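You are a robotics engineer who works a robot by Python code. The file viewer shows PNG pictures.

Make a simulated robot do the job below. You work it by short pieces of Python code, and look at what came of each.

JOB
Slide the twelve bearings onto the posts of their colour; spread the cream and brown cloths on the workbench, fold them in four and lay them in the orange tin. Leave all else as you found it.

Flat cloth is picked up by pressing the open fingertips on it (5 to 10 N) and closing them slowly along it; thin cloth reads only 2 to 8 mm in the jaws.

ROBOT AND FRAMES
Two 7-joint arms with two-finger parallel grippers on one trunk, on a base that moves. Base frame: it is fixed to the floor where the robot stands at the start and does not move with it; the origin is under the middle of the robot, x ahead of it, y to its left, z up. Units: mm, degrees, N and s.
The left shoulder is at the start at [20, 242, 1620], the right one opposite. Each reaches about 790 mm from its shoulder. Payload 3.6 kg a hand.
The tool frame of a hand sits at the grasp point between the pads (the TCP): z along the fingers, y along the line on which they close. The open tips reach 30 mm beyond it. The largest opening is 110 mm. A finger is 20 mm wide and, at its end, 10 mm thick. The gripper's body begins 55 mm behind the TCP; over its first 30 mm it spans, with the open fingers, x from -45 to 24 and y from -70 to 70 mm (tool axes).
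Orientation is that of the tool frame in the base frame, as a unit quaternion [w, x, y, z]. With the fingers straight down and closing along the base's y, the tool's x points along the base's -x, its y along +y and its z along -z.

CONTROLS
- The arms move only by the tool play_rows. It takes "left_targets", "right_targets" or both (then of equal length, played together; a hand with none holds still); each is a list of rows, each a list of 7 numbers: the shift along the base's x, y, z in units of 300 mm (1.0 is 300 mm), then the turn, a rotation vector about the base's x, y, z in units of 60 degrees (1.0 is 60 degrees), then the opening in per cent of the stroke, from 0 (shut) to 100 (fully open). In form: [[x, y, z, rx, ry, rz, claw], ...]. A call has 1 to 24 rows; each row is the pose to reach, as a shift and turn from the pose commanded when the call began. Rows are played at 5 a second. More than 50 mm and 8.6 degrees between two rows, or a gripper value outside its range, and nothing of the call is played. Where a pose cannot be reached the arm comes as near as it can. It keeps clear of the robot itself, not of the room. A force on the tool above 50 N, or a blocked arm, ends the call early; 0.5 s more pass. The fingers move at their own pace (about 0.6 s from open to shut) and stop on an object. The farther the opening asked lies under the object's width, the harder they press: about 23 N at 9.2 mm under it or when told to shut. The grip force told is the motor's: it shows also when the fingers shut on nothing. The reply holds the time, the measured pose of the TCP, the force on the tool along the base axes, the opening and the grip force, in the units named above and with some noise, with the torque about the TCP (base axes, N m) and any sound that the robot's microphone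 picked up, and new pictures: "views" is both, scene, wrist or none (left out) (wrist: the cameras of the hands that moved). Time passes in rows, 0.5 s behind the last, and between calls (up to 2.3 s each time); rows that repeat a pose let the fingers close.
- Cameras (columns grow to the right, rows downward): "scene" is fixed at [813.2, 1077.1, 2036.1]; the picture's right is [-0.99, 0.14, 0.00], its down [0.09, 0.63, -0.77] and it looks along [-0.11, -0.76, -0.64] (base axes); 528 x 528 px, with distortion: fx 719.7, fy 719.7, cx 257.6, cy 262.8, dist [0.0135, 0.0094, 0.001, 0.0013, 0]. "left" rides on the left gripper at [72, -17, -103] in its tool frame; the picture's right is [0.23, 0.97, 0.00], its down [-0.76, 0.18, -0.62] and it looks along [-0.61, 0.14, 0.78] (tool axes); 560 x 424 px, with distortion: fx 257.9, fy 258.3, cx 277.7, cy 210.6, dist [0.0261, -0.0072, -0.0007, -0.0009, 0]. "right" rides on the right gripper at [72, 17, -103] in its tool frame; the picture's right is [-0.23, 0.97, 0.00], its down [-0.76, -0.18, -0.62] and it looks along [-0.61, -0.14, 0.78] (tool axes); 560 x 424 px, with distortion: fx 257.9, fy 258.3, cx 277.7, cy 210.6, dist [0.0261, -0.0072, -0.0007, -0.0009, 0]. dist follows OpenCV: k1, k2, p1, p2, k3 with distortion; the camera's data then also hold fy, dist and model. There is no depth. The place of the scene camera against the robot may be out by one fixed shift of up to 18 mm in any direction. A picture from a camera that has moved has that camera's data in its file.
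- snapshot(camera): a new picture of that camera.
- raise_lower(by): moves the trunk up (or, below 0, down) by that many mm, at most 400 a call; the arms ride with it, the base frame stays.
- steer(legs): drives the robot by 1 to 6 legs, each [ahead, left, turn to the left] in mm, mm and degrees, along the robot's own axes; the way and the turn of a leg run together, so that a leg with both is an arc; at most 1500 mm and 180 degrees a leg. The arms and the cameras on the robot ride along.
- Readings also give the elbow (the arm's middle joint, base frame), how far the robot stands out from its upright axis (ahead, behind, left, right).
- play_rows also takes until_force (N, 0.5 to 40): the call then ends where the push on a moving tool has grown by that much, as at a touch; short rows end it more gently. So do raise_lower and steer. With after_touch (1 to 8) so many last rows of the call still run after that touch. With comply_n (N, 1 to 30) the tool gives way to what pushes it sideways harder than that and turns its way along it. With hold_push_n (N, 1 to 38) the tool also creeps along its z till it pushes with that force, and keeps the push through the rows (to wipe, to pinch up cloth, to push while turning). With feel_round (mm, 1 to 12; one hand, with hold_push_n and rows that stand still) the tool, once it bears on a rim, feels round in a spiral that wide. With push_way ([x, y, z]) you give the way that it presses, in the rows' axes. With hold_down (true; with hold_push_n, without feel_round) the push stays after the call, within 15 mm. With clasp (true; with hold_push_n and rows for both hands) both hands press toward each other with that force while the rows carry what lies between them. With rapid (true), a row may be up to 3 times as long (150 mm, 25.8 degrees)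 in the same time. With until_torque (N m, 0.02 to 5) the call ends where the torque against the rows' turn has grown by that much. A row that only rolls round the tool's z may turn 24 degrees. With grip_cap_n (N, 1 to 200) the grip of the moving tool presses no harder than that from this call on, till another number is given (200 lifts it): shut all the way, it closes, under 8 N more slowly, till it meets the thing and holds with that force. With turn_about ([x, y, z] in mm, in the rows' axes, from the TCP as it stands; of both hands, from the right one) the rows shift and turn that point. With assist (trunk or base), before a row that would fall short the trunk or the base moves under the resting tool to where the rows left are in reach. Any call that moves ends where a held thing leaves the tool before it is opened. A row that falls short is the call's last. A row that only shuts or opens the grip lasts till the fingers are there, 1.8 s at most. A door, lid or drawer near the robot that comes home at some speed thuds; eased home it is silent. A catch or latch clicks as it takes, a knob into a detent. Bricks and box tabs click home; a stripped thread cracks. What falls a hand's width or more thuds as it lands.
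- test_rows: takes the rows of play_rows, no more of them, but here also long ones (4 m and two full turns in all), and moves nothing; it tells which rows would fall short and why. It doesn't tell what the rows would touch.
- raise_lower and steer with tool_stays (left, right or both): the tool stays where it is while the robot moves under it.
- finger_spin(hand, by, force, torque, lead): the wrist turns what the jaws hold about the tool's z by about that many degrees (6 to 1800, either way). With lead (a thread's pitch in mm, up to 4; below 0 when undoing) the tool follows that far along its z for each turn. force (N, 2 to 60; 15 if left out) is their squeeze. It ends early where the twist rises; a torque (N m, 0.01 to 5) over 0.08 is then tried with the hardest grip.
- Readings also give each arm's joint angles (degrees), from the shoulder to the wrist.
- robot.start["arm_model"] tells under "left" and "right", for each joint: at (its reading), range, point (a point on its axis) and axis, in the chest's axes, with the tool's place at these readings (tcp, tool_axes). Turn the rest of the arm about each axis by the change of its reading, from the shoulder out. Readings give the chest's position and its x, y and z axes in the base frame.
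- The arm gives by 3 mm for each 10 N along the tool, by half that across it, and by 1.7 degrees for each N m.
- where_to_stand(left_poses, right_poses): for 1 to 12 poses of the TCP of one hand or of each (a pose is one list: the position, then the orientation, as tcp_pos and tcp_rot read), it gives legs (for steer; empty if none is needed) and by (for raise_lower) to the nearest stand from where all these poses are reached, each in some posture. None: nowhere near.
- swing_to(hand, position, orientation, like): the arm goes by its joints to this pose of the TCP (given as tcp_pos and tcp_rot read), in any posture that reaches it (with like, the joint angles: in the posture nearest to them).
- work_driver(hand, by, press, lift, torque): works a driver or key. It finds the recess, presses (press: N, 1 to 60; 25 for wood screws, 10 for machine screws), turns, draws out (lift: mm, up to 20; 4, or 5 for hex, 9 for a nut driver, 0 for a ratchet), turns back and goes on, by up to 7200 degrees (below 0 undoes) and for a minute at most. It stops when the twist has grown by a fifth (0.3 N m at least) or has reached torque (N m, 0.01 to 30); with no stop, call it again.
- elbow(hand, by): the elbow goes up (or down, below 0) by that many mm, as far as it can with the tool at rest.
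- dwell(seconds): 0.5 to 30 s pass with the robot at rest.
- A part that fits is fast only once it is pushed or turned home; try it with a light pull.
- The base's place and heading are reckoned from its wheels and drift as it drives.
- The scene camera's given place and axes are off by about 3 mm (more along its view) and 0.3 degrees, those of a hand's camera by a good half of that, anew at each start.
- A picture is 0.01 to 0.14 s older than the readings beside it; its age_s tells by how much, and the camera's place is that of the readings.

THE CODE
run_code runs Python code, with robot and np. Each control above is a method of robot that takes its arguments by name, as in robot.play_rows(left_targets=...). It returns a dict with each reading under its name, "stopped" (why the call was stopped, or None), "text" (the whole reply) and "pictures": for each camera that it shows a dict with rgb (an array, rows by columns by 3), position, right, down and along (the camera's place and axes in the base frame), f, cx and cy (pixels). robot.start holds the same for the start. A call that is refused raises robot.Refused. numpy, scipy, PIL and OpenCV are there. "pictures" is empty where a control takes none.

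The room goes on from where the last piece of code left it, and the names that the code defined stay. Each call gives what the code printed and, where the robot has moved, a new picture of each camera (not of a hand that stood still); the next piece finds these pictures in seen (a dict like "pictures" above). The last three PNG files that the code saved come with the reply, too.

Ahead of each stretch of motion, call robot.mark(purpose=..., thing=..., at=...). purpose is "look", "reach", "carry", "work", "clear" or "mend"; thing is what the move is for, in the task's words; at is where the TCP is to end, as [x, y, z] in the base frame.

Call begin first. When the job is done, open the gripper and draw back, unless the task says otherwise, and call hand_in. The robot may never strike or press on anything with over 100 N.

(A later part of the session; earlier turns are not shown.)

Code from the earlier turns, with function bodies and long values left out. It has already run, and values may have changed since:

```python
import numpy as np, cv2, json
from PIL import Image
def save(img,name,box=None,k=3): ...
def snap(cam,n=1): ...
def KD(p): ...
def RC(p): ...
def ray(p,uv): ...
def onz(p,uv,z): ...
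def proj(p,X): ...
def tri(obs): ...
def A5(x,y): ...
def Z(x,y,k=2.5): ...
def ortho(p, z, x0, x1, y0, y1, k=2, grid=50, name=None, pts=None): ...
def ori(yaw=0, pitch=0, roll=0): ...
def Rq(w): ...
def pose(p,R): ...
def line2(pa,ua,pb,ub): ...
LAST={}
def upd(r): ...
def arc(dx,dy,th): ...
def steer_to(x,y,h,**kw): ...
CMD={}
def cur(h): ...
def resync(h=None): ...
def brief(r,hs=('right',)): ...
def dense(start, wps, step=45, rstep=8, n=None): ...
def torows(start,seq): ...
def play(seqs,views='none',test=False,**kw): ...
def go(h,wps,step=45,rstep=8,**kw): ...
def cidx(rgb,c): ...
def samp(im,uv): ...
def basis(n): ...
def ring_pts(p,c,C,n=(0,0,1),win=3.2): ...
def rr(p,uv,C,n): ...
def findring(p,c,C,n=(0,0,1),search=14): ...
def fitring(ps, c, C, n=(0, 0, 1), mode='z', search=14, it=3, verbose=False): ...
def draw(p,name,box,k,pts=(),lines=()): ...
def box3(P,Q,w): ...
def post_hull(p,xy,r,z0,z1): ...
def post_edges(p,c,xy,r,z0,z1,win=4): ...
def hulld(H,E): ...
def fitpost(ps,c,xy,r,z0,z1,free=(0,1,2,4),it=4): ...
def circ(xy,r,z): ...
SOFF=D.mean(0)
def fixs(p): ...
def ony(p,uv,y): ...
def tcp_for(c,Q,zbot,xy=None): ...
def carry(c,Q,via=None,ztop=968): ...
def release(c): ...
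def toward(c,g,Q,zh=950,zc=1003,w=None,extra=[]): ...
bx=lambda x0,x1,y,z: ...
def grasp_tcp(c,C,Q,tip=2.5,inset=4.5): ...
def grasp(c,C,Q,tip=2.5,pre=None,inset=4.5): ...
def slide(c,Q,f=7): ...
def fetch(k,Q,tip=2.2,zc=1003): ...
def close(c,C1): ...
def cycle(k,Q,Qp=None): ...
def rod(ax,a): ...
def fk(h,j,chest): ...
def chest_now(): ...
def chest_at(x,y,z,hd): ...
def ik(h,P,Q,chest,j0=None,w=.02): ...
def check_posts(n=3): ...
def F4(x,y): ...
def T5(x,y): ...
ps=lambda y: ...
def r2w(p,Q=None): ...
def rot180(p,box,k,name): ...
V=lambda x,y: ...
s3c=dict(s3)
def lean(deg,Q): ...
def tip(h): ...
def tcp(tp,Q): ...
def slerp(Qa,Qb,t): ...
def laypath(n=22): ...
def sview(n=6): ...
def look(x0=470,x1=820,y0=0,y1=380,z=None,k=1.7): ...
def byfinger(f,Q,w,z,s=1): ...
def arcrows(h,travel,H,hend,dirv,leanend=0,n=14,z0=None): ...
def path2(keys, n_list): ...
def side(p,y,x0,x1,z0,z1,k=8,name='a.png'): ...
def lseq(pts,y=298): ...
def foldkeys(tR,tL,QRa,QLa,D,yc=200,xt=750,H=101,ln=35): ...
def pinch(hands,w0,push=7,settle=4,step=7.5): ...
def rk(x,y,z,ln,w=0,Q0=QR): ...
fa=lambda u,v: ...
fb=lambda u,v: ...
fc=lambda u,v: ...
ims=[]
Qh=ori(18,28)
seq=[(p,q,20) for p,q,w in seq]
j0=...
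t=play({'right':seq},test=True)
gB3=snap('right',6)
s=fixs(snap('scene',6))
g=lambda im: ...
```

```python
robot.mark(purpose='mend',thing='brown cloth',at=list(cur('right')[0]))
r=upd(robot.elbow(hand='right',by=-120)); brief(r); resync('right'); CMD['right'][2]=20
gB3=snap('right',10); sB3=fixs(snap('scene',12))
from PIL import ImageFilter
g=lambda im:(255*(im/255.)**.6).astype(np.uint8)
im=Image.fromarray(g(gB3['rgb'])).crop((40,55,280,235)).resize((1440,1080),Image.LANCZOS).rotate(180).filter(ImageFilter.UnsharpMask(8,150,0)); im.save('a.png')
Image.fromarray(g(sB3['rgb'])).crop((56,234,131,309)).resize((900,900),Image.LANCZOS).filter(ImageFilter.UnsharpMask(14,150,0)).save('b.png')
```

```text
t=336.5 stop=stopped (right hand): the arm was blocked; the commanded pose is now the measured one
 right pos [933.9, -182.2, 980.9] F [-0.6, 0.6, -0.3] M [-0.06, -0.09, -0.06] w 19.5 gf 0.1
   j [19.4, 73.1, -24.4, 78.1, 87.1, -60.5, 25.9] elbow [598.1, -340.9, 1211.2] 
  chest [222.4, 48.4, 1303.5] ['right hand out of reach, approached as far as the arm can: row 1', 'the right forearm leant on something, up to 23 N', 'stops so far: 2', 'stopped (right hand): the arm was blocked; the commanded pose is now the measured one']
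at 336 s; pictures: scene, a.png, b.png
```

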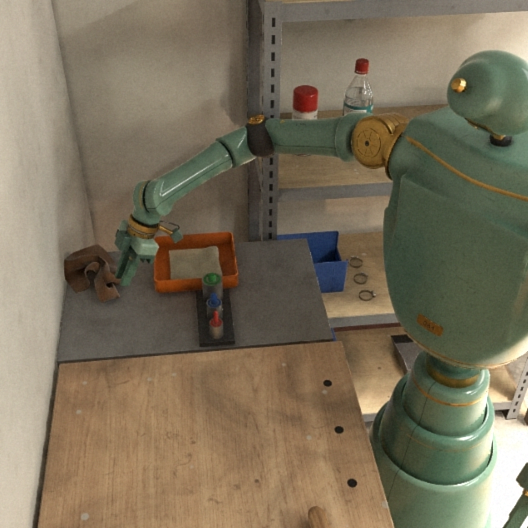

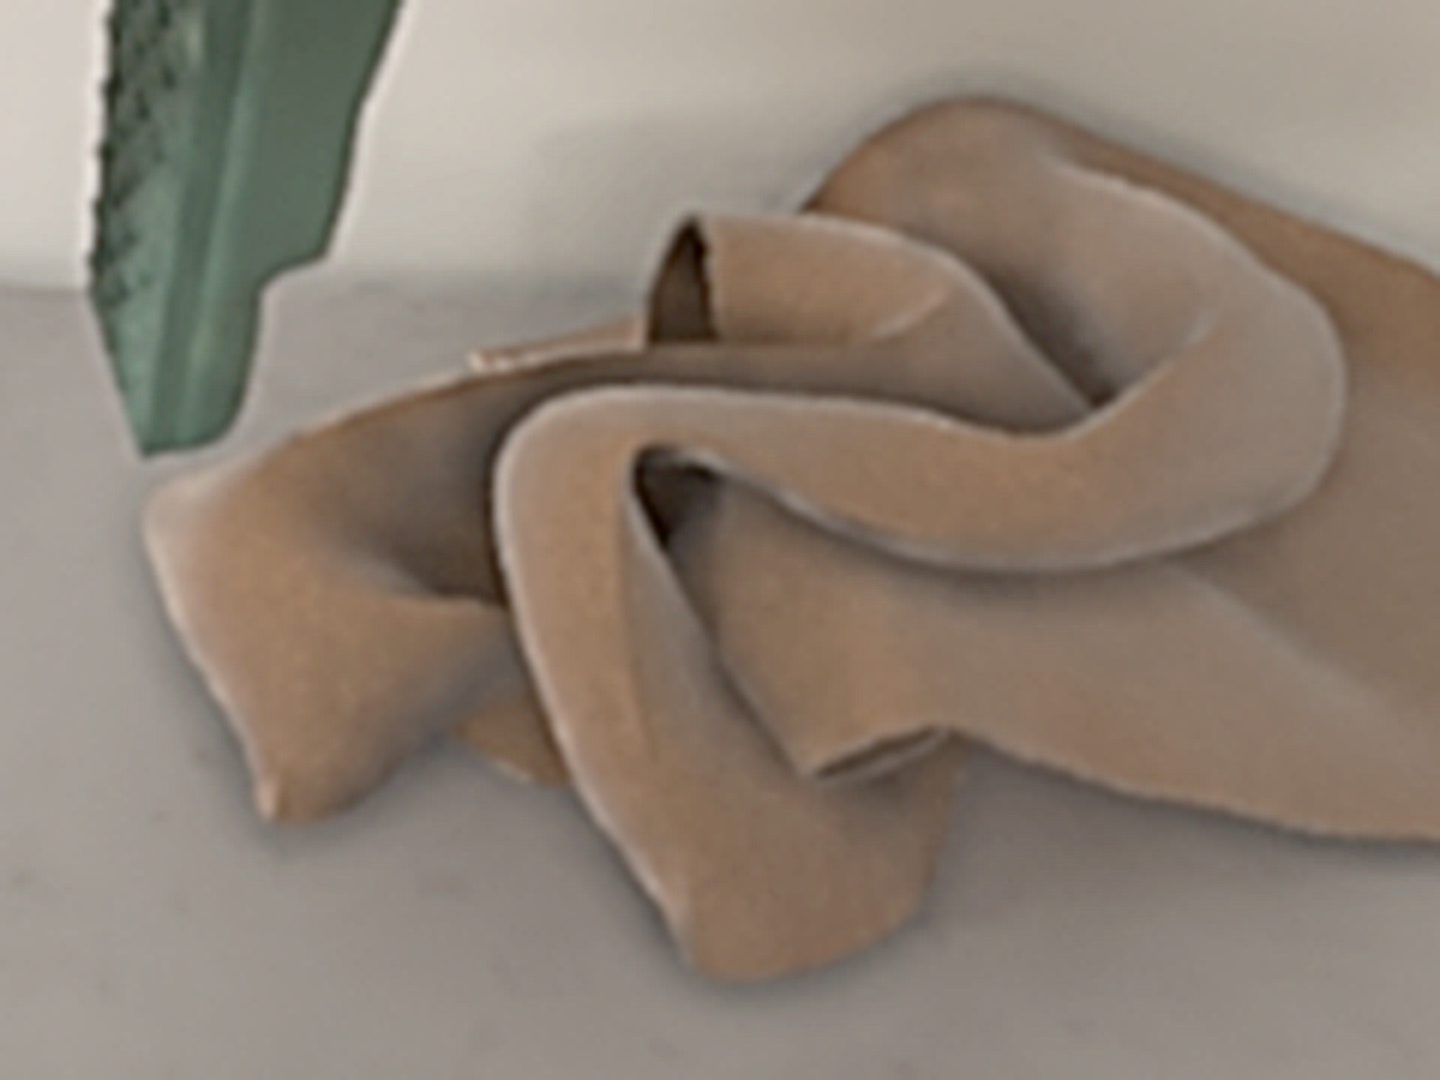

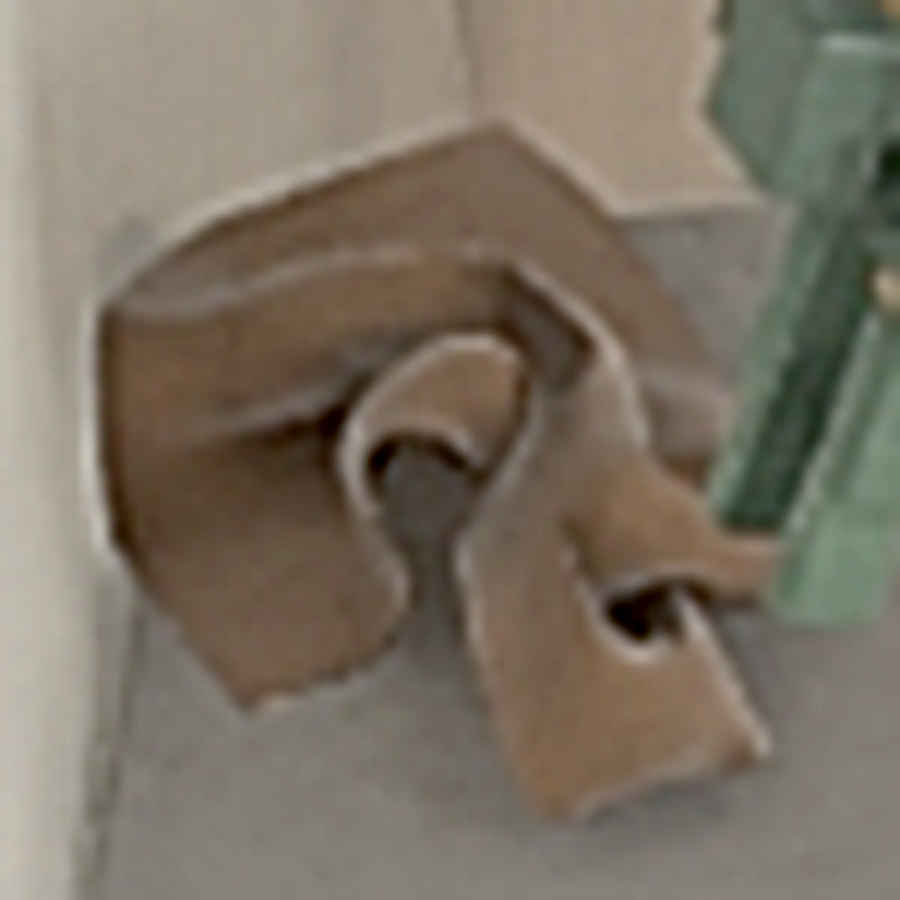

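```python
np.set_printoptions(precision=0,suppress=True)
print(onz(gB3,np.array([280-470/6-.5,235-358/6-.5]),882), onz(sB3,fc(245,708),882))
for yaw,pit in ((0,32),(0,36),(0,40),(10,36)):
    Q=ori(yaw,pit)
    seq=dense(CMD['right'],[((945,-140,990),None,20),(tcp((1035,-195,950),Q),Q,20),(tcp((1062,-238,886),Q),Q,20)],step=30,rstep=8)
    j0=None; el=[]
    for p,q,w in seq: j0,e,pts=ik('right',p,q,chest_now(),j0); el.append(pts[3])
    print(yaw,pit,'err',round(e,1),'elbow y',np.array(el)[:,1],el[-1])
    play({'right':seq},test=True)
np.set_printoptions(precision=2)
Image.fromarray(np.hstack([g(ortho(q_,883,980,1120,-320,-160,5,10)) for q_ in(sB3,gB3)])).save('a.png')
```

```text
[1069. -226.  882.] [1062. -237.  882.]
0 32 err 13.4 elbow y [-328. -314. -305. -293. -278. -259. -241. -205. -187.] [ 666. -187. 1184.]
TEST 9 right hand would fall short: row 9 (row 9: the arm is stretched; short by 22.0 mm and 0.0 degrees; the last pose is in reach with the trunk moved by -150.0 mm; with assist the robot looks for a place from which the rows are in reach)
0 36 err 6.3 elbow y [-328. -314. -308. -299. -287. -272. -256. -231. -188.] [ 664. -188. 1179.]
TEST 9 right hand would fall short: row 9 (row 9: the arm is stretched; short by 9.0 mm and 0.0 degrees; the last pose is in reach with the trunk moved by -150.0 mm; with assist the robot looks for a place from which the rows are in reach)
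0 40 err 0.2 elbow y [-328. -314. -310. -304. -295. -282. -268. -247. -195.] [ 658. -195. 1169.]
TEST 9 every row is in reach
10 36 err 11.4 elbow y [-328. -314. -309. -301. -291. -278. -259. -227. -198.] [ 662. -198. 1179.]
TEST 9 right hand would fall short: row 9 (row 9: the arm is stretched; short by 18.0 mm and 0.0 degrees; the last pose is in reach with the trunk moved by -150.0 mm; with assist the robot looks for a place from which the rows are in reach)
at 336 s; pictures: scene, a.png
```

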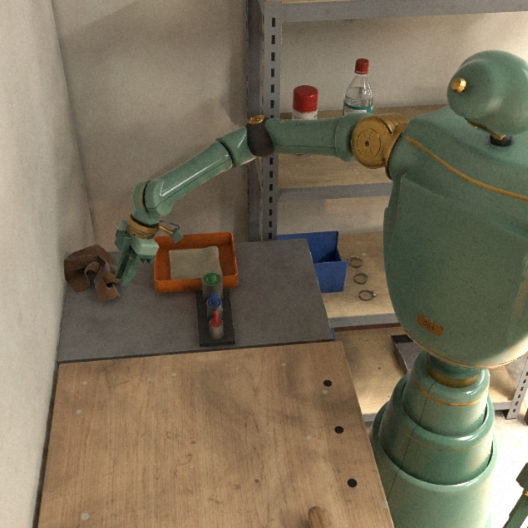

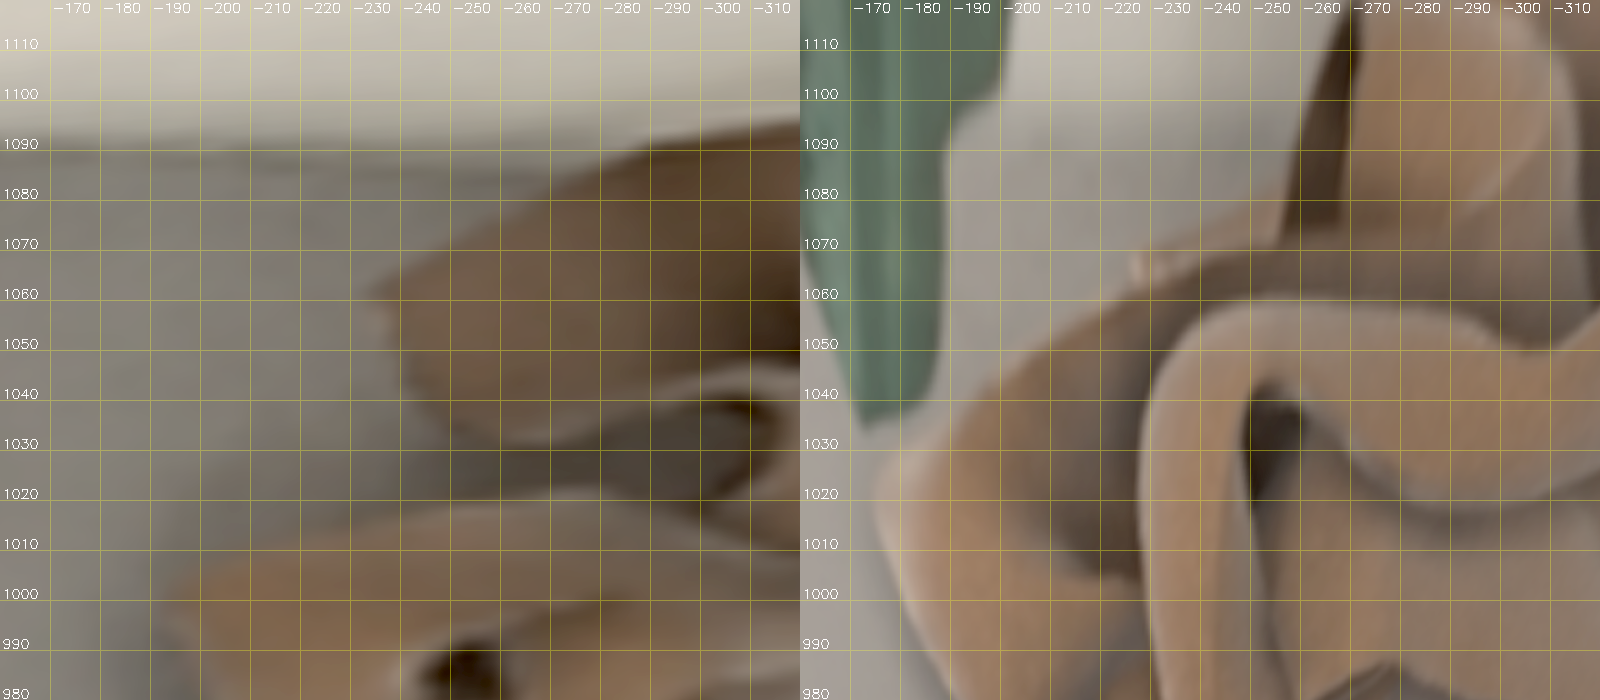

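```python
Q4=ori(0,36)
seq=dense(CMD['right'],[((942,-150,990),None,20),(tcp((1046,-200,1015),Q4),Q4,0)],step=30,rstep=8)
seq=[(p,q,20 if i<2 else 0) for i,(p,q,w) in enumerate(seq)]
robot.mark(purpose='mend',thing='brown cloth',at=list(seq[-1][0]))
r=play({'right':seq}); brief(r)
if not r['stopped']:
    robot.mark(purpose='reach',thing='brown cloth',at=list(tcp((1066,-241,886),Q4)))
    r=upd(robot.raise_lower(by=-70)); brief(r,('right','left')); resync(); CMD['right'][2]=0
    play({'right':dense(CMD['right'],[(tcp((1068,-241,882),Q4),Q4,0)])},test=True)
gB4=snap('right',6)
Image.fromarray(g(ortho(gB4,883,980,1120,-320,-160,6,10))).save('a.png')
Image.fromarray(g(gB4['rgb'])).crop((60,0,400,260)).resize((1360,1040),Image.BICUBIC).rotate(180).save('b.png')
```

```text
t=338.1 stop=None
 right pos [1028.3, -199.7, 1039.2] F [-0.8, 0.4, -0.3] M [-0.04, -0.1, -0.05] w 0.0 gf 17.7
   j [42.7, 61.3, -25.9, 59.6, 67.6, -69.3, 43.8] elbow [637.2, -279.0, 1194.0] 
  chest [222.5, 48.5, 1303.4] ["right joints allow a turn about the tool's z of: [220.0, -220.0]", 'stops so far: 2']
t=339.5 stop=None
 right pos [1028.6, -199.7, 969.3] F [-0.4, 0.5, -0.3] M [-0.05, -0.08, -0.07] w 0.0 gf 18.2
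   j [37.1, 60.5, -14.2, 64.5, 65.4, -73.2, 43.9] elbow [637.9, -279.0, 1109.0]
 left pos [298.0, 542.8, 914.6] F [-0.2, 0.5, 0.4] M [-0.06, 0.01, -0.04] w 49.9 gf 0.1
   j [-0.8, 84.0, -35.3, 135.6, 19.1, -58.3, 43.5] elbow [-60.0, 524.0, 1179.9] 
  chest [234.9, 57.9, 1233.7] ['stops so far: 2']
TEST 2 every row is in reach
at 340 s; pictures: scene, right, left, a.png, b.png
```

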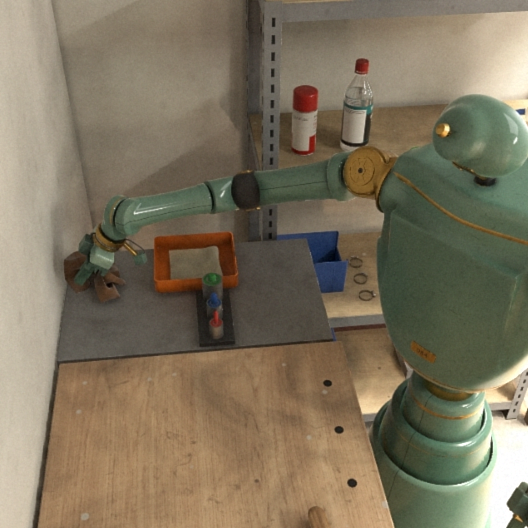

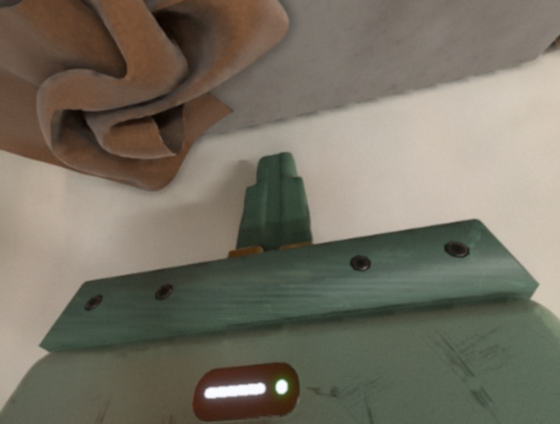

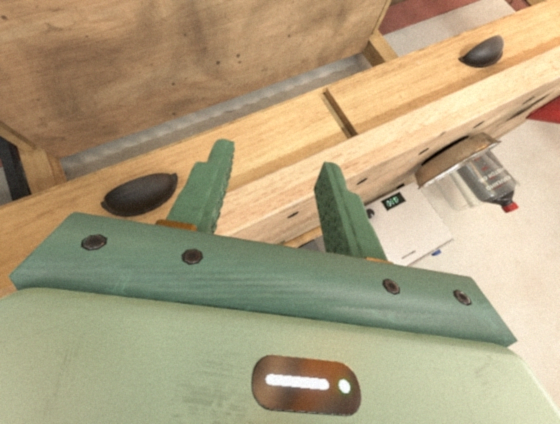

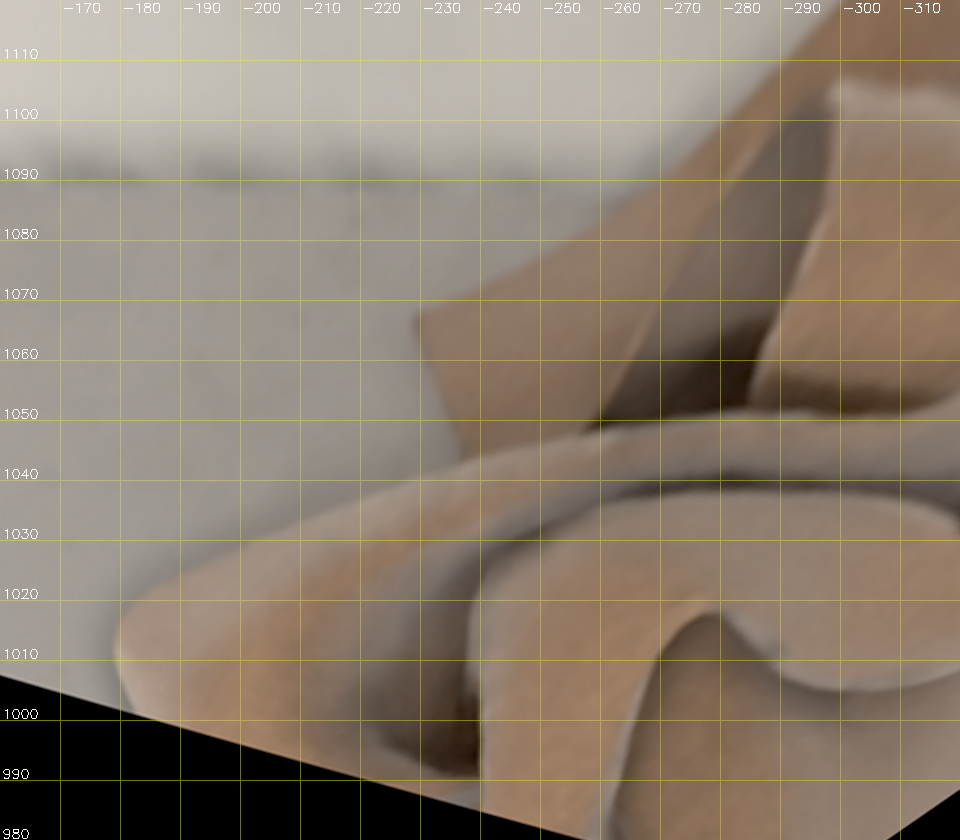

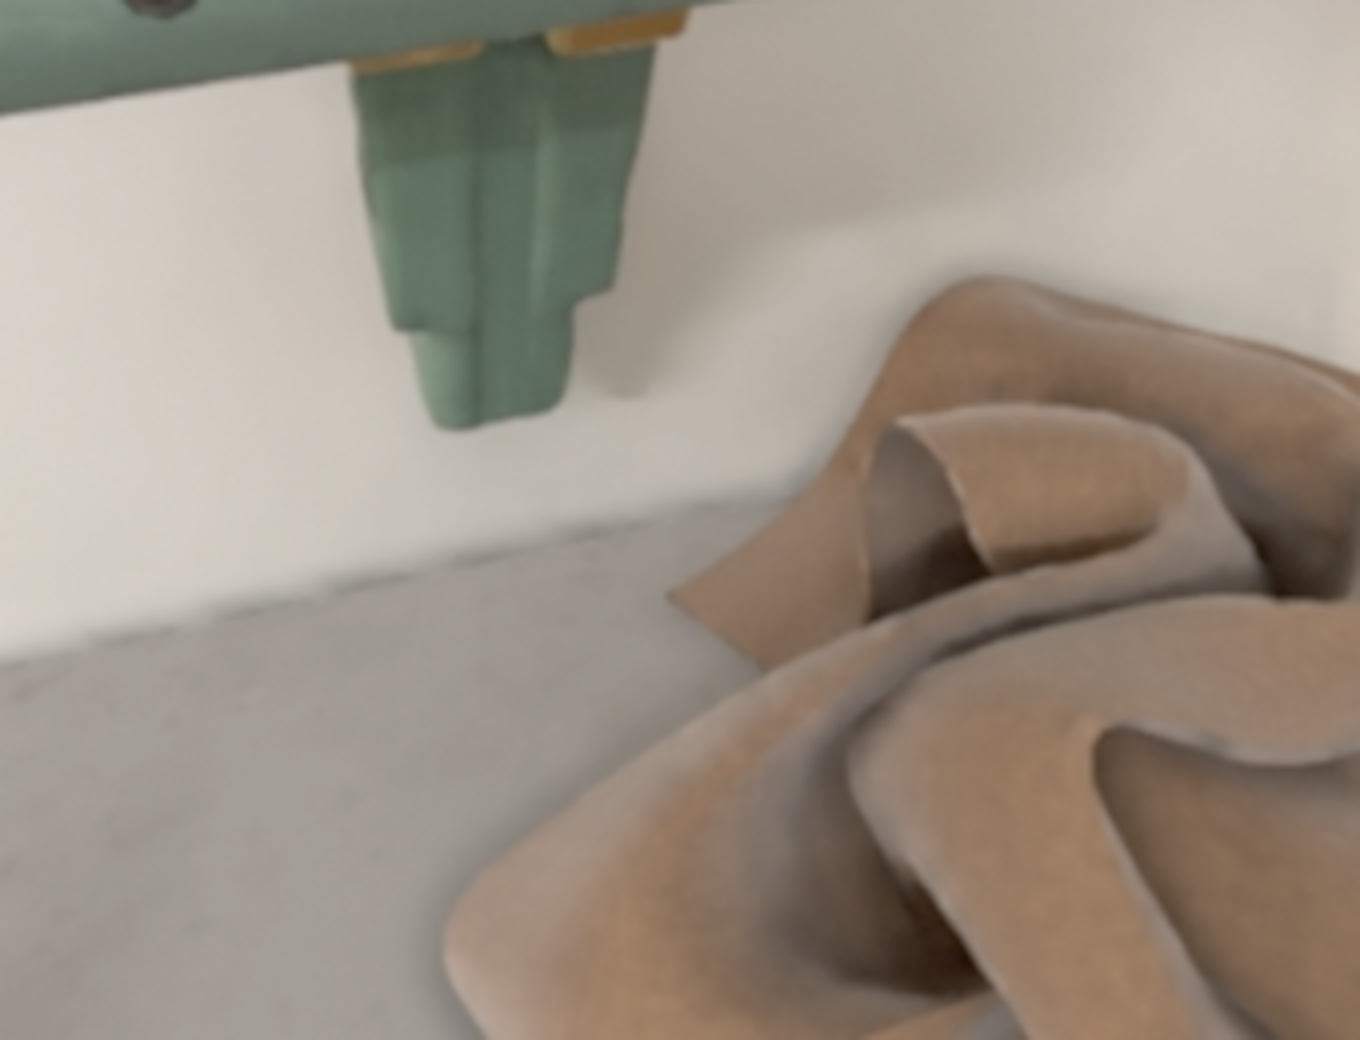

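```python
P4=tcp((1067,-243,888),Q4)
seq=dense(CMD['right'],[(P4+[-2,4,22],Q4,0),(P4+[0,0,7],Q4,0),(P4,Q4,0)],step=35)
robot.mark(purpose='reach',thing='brown cloth',at=list(P4))
r=play({'right':seq}); brief(r)
path=[(0,0),(0,0),(0,0),(0,0),(0,8),(0,22),(-2,40),(-6,58),(-12,76),(-20,92),(-28,106),(-33,114)]
seq=[(P4+[a,b,0],Q4,0) for a,b in path]
robot.mark(purpose='work',thing='brown cloth',at=list(seq[-1][0]))
r=play({'right':seq},hold_push_n=4.5,push_way=[0,0,-1]); brief(r); CMD['right'][2]=0
gB5=snap('right',6); s=fixs(snap('scene',6))
Image.fromarray(np.hstack([g(ortho(q_,883,920,1120,-330,-80,3.5,20)) for q_ in(s,gB5)])).save('a.png')
```

```text
t=340.8 stop=None
 right pos [1049.2, -242.9, 914.9] F [0.0, 0.1, 5.0] M [-0.04, -0.11, -0.03] w 0.0 gf 18.0
   j [43.0, 55.4, -14.9, 42.9, 63.9, -59.5, 23.6] elbow [649.9, -251.0, 1101.9] 
  chest [234.6, 58.4, 1233.8] ["right joints allow a turn about the tool's z of: [210.0, -200.0]", 'stops so far: 2']
t=343.6 stop=None
 right pos [1016.5, -129.8, 914.9] F [0.2, -0.2, 4.9] M [-0.03, -0.14, -0.03] w 0.0 gf 18.1
   j [37.1, 51.5, -17.5, 65.6, 54.3, -71.4, 51.7] elbow [638.0, -243.1, 1073.8] 
  chest [234.9, 58.2, 1233.7] ["right joints allow a turn about the tool's z of: [230.0, -230.0]", 'stops so far: 2']
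at 344 s; pictures: scene, right, a.png
```

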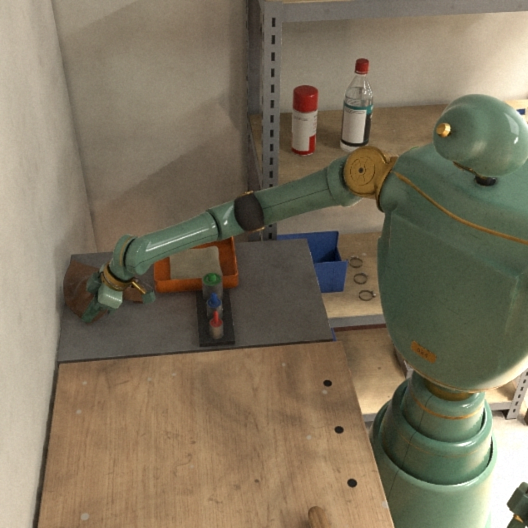

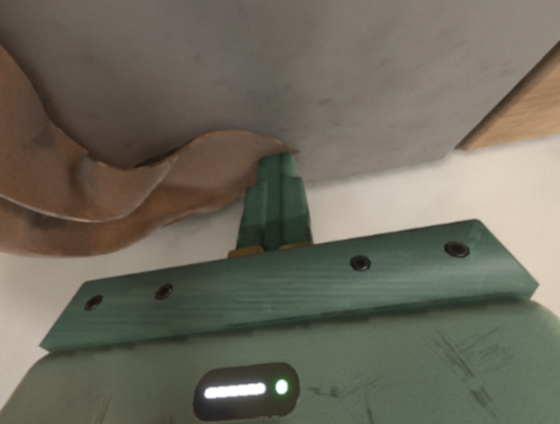

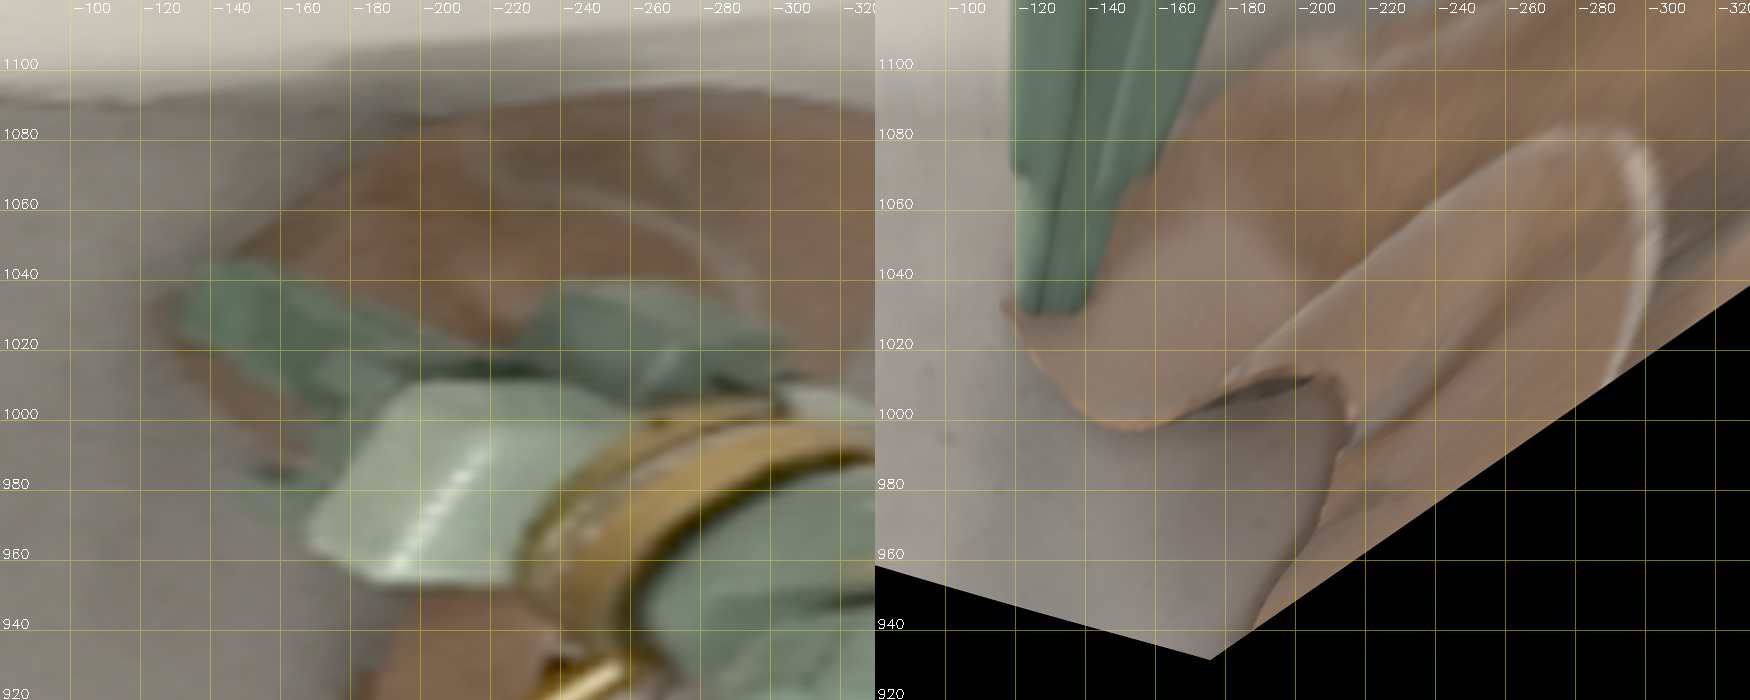

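```python
P=CMD['right'][0].copy()
seq=[(P+[a,b,0],Q4,0) for a,b in [(-10,8),(-24,18),(-38,27),(-45,31)]]
robot.mark(purpose='work',thing='brown cloth',at=list(seq[-1][0]))
r=play({'right':seq},hold_push_n=4.5,push_way=[0,0,-1]); CMD['right'][2]=0
Q5=ori(36,30); P=CMD['right'][0].copy()
seq=[(P+[0,0,9],Q4,0)]+dense((P+[0,0,9],Q4,20),[(tcp((1008,-120,912),Q5),Q5,44)],rstep=8)
np.set_printoptions(precision=0); j0=None; el=[]
for p,q,w in seq: j0,e,pts=ik('right',p,q,chest_now(),j0); el.append(pts[3])
el=np.array(el); print(el[:,1],el[-1]); np.set_printoptions(precision=2)
if el[:,1].min()>-305 and not r['stopped']:
    robot.mark(purpose='reach',thing='brown cloth',at=list(tcp((1008,-120,888),Q5)))
    r=play({'right':seq}); brief(r)
gB5=snap('right',6); s=fixs(snap('scene',6))
Image.fromarray(np.hstack([g(ortho(q_,883,920,1100,-240,-50,4.5,10)) for q_ in(s,gB5)])).save('a.png')
```

```text
[-262. -269. -273. -273. -269. -261.] [ 640. -261. 1094.]
t=346.5 stop=None
 right pos [995.8, -128.7, 935.2] F [-0.9, 0.6, -0.5] M [-0.05, -0.13, -0.1] w 43.7 gf 0.1
   j [38.6, 56.8, -15.2, 61.7, 85.9, -78.0, 5.1] elbow [642.0, -262.1, 1097.1] 
  chest [235.7, 58.0, 1233.5] ["right joints allow a turn about the tool's z of: [170.0, -170.0]", 'stops so far: 2']
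at 347 s; pictures: scene, right, a.png
```

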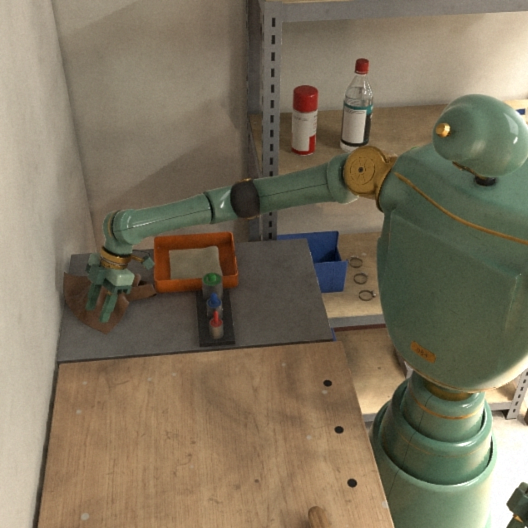

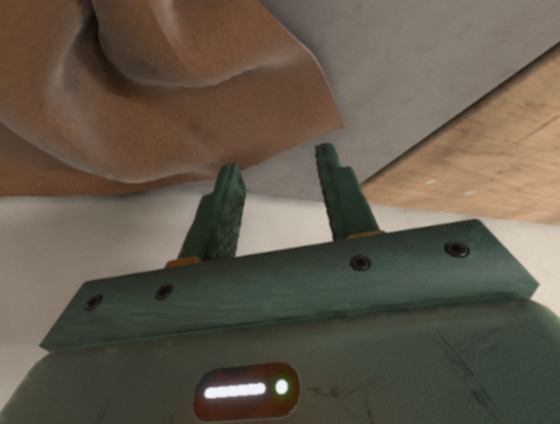

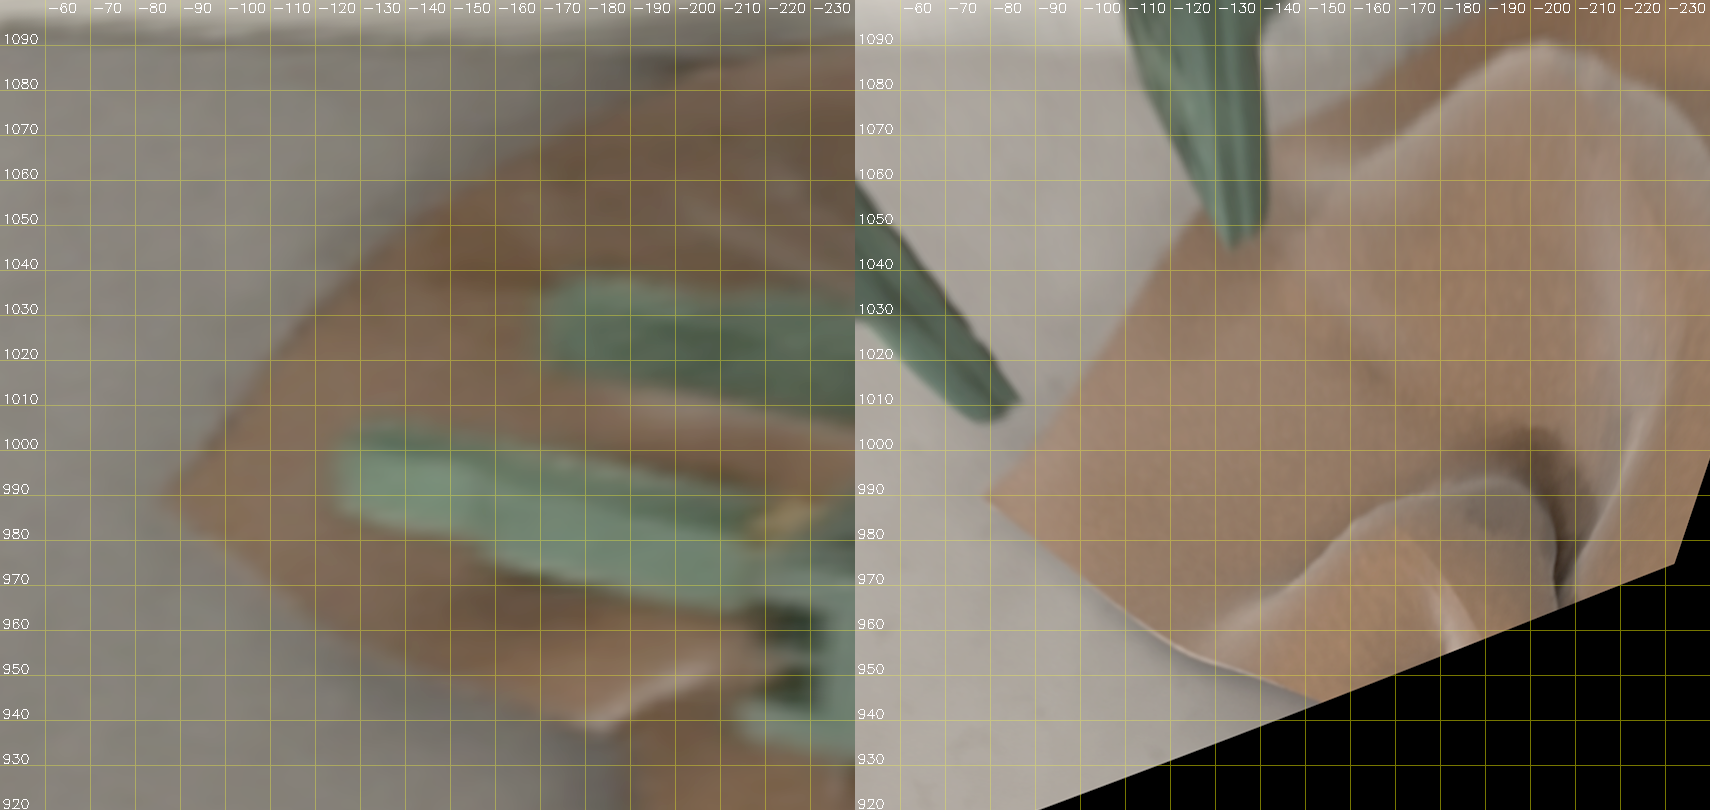

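```python
def pinch(hands,w0,push=7,settle=4,step=7.5,**kw):
    r=play({h:dense(CMD[h],[(np.r_[P[:2],P[2]+9],Q,w0),(P,Q,w0)]) for h,(P,Q,d) in hands.items()})
    if r['stopped']: brief(r,tuple(hands)); return r
    n=int(np.ceil((w0-14)/step)); ws=list(np.linspace(w0,14,n+1)[1:])+[0]
    seqs={h:[(P,Q,w0)]*settle+[(P+np.array(d)*(1-w/w0),Q,w) for w in ws] for h,(P,Q,d) in hands.items()}
    r=play(seqs,hold_push_n=push,**kw)
    for h in hands: CMD[h][2]=0
    brief(r,tuple(hands)); return r
Q5=ori(51,26); P5=tcp((1015,-106.5,891.5),Q5)
t=play({'right':dense(CMD['right'],[(P5+[0,0,9],Q5,44),(P5-[0,0,5],Q5,44)])},test=True)
if 'every row' in t['text']:
    robot.mark(purpose='reach',thing='brown cloth',at=list(P5))
    r=pinch({'right':(P5,Q5,(0,0,0))},44,push=7.5,push_way=[0,0,-1])
gB5=snap('right',6)
Image.fromarray(g(gB5['rgb'])).crop((110,40,450,260)).resize((1360,880),Image.BICUBIC).rotate(180).save('b.png')
```

```text
TEST 3 every row is in reach
t=354.5 stop=None
 right pos [1006.5, -116.9, 915.4] F [-0.4, 1.2, 7.6] M [0.05, -0.21, -0.09] w 5.5 gf 2.6
   j [51.9, 49.5, -17.7, 41.4, 88.4, -84.0, -19.4] elbow [667.0, -212.0, 1104.8] 
  chest [234.4, 58.3, 1233.6] ["right joints allow a turn about the tool's z of: [190.0, -150.0]", 'stops so far: 2']
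at 355 s; pictures: scene, right, b.png
```

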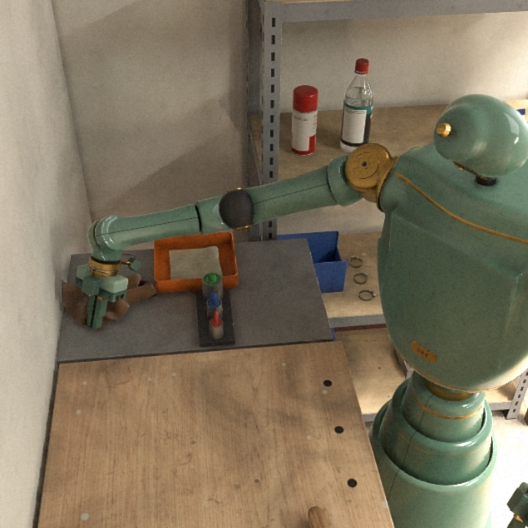

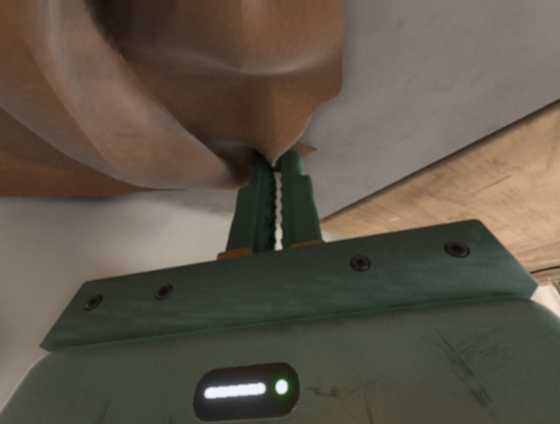

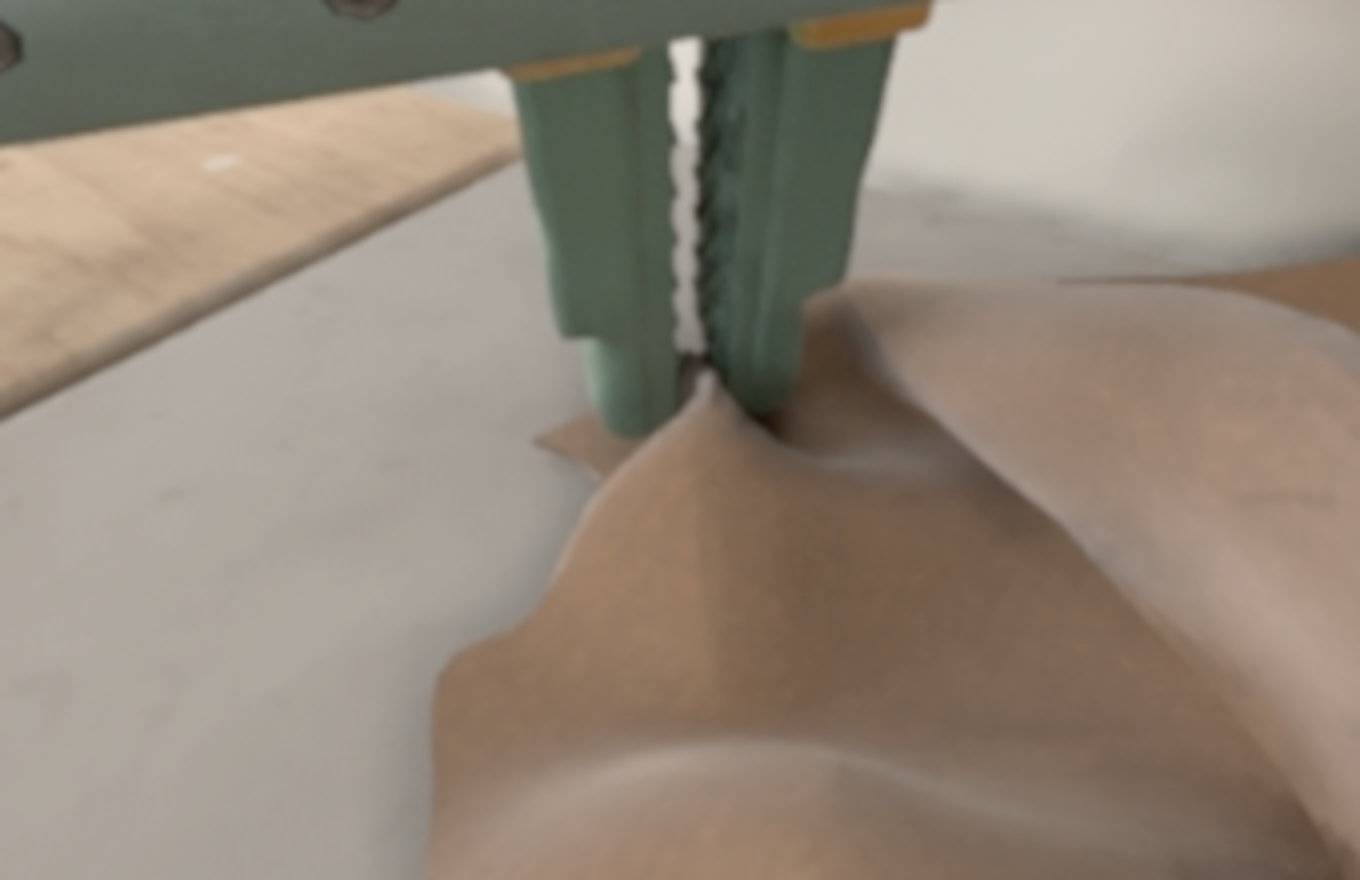

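```python
P=CMD['right'][0].copy()
robot.mark(purpose='reach',thing='brown cloth',at=list(P))
r=play({'right':[(P+[0,0,1],Q5,0),(P+[0,0,2.5],Q5,0)]},grip_cap_n=20); brief(r)
```

```text
t=355.4 stop=None
 right pos [1006.3, -117.4, 915.6] F [-1.1, 0.8, 2.7] M [0.01, -0.18, -0.08] w 2.7 gf 23.3
   j [52.0, 49.5, -17.9, 41.6, 88.2, -84.5, -19.4] elbow [668.0, -212.0, 1105.8] 
  chest [234.9, 58.2, 1233.5] ["right joints allow a turn about the tool's z of: [190.0, -150.0]", 'stops so far: 2']
at 355 s; pictures: scene
```

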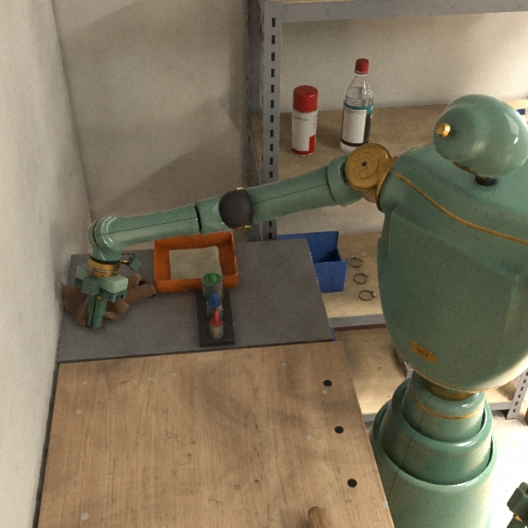

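```python
def rk2(x,y,z,yaw,pit,w=0): Q=ori(yaw,pit); return (tcp((x,y,z),Q),Q,w)
seq=dense(CMD['right'],[rk2(1008,-95,935,51,26),rk2(985,-20,1000,56,26),rk2(935,90,1035,66,24),rk2(820,195,1040,80,20),rk2(650,235,1040,96,15)],step=40)
np.set_printoptions(precision=0); j0=None; el=[]
for p,q,w in seq: j0,e,pts=ik('right',p,q,chest_now(),j0); el.append(pts[3])
el=np.array(el); print(el[:,1],el[-1]); np.set_printoptions(precision=2)
t=play({'right':seq},test=True)
if el[:,1].min()>-290 and 'every row' in t['text']:
    robot.mark(purpose='carry',thing='brown cloth',at=[735,85,1250])
    r=play({'right':seq}); brief(r)
    if not r['stopped']:
        r=upd(robot.raise_lower(by=186)); brief(r,('right','left')); resync(); CMD['right'][2]=0
```

```text
[-222. -228. -227. -221. -213. -203. -191. -177. -161. -154. -144. -131. -114. -114. -112. -105.  -96.  -83.] [ 688.  -83. 1132.]
TEST 18 every row is in reach
t=359.4 stop=None
 right pos [649.9, 228.0, 1065.4] F [-1.5, 0.7, -0.9] M [-0.04, -0.2, -0.12] w 2.3 gf 23.6
   j [71.4, 30.1, -54.6, 107.3, 118.5, -128.2, 51.9] elbow [686.1, -79.9, 1129.0] 
  chest [235.5, 58.1, 1233.6] ["right joints allow a turn about the tool's z of: [130.0, -240.0]", 'stops so far: 2']
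t=362.5 stop=None
 right pos [651.3, 227.8, 1250.0] F [-1.6, 0.6, -1.0] M [-0.05, -0.2, -0.11] w 2.3 gf 23.1
   j [84.4, 34.4, -78.3, 99.2, 116.1, -101.3, 35.3] elbow [677.9, -106.0, 1393.1]
 left pos [298.4, 543.4, 1099.1] F [0.0, 0.2, 0.7] M [-0.07, 0.05, 0.0] w 49.9 gf 0.0
   j [-2.4, 76.6, -32.1, 130.5, 26.8, -59.0, 32.3] elbow [-80.0, 498.9, 1331.1] 
  chest [209.5, 39.7, 1419.5] ['stops so far: 2']
at 363 s; pictures: scene, right, left
```

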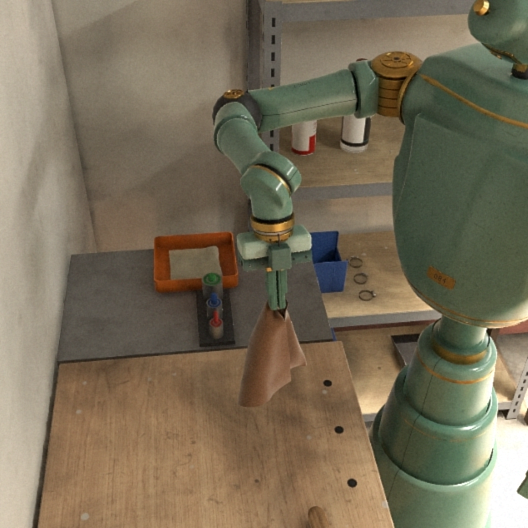

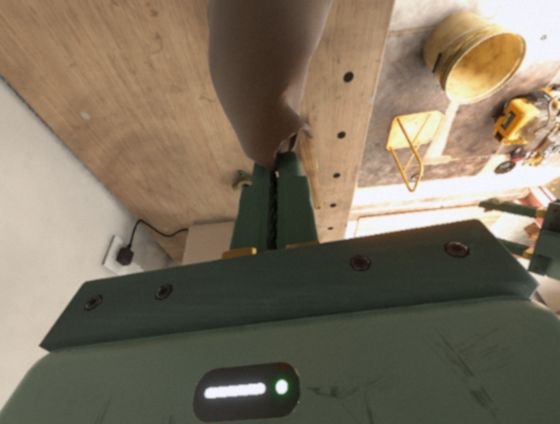

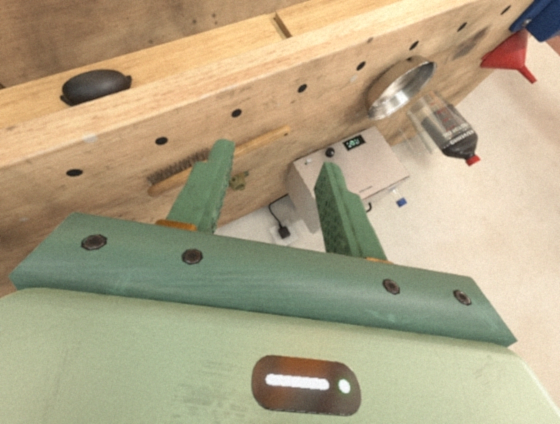

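```python
robot.mark(purpose='carry',thing='brown cloth',at=[742,72,1250])
r=steer_to(263,177,0); brief(r,('right','left')); print(LAST['robot x, y, heading']); resync(); CMD['right'][2]=0
s=snap('scene',8); print(s['position'],s3c['position'],SOFF)
s=sview(10); hl=snap('left',4); gr=snap('right',4)
Image.fromarray(g(s['rgb'])).crop((150,190,300,380)).resize((900,1140),Image.LANCZOS).save('a.png')
```

```text
t=365.8 stop=None
 right pos [738.0, 65.8, 1251.4] F [-0.9, 1.4, -0.7] M [-0.16, -0.15, -0.06] w 2.3 gf 23.4
   j [84.7, 34.1, -78.5, 98.9, 116.5, -101.8, 35.5] elbow [559.1, -216.1, 1394.9]
 left pos [645.2, 529.8, 1099.8] F [0.3, 0.0, 0.6] M [0.0, 0.08, 0.02] w 49.9 gf 0.1
   j [-2.3, 76.8, -32.0, 130.6, 27.1, -59.1, 32.3] elbow [316.0, 721.2, 1331.8] 
  chest [271.4, 180.0, 1419.5] ['stops so far: 2']
[262.8, 182.0, -0.4]
[ 813.2 1077.2 2036.1] [ 808.57 1084.15 2036.1 ] [0.37 7.05 0.  ]
at 369 s; pictures: scene, right, left, a.png
```

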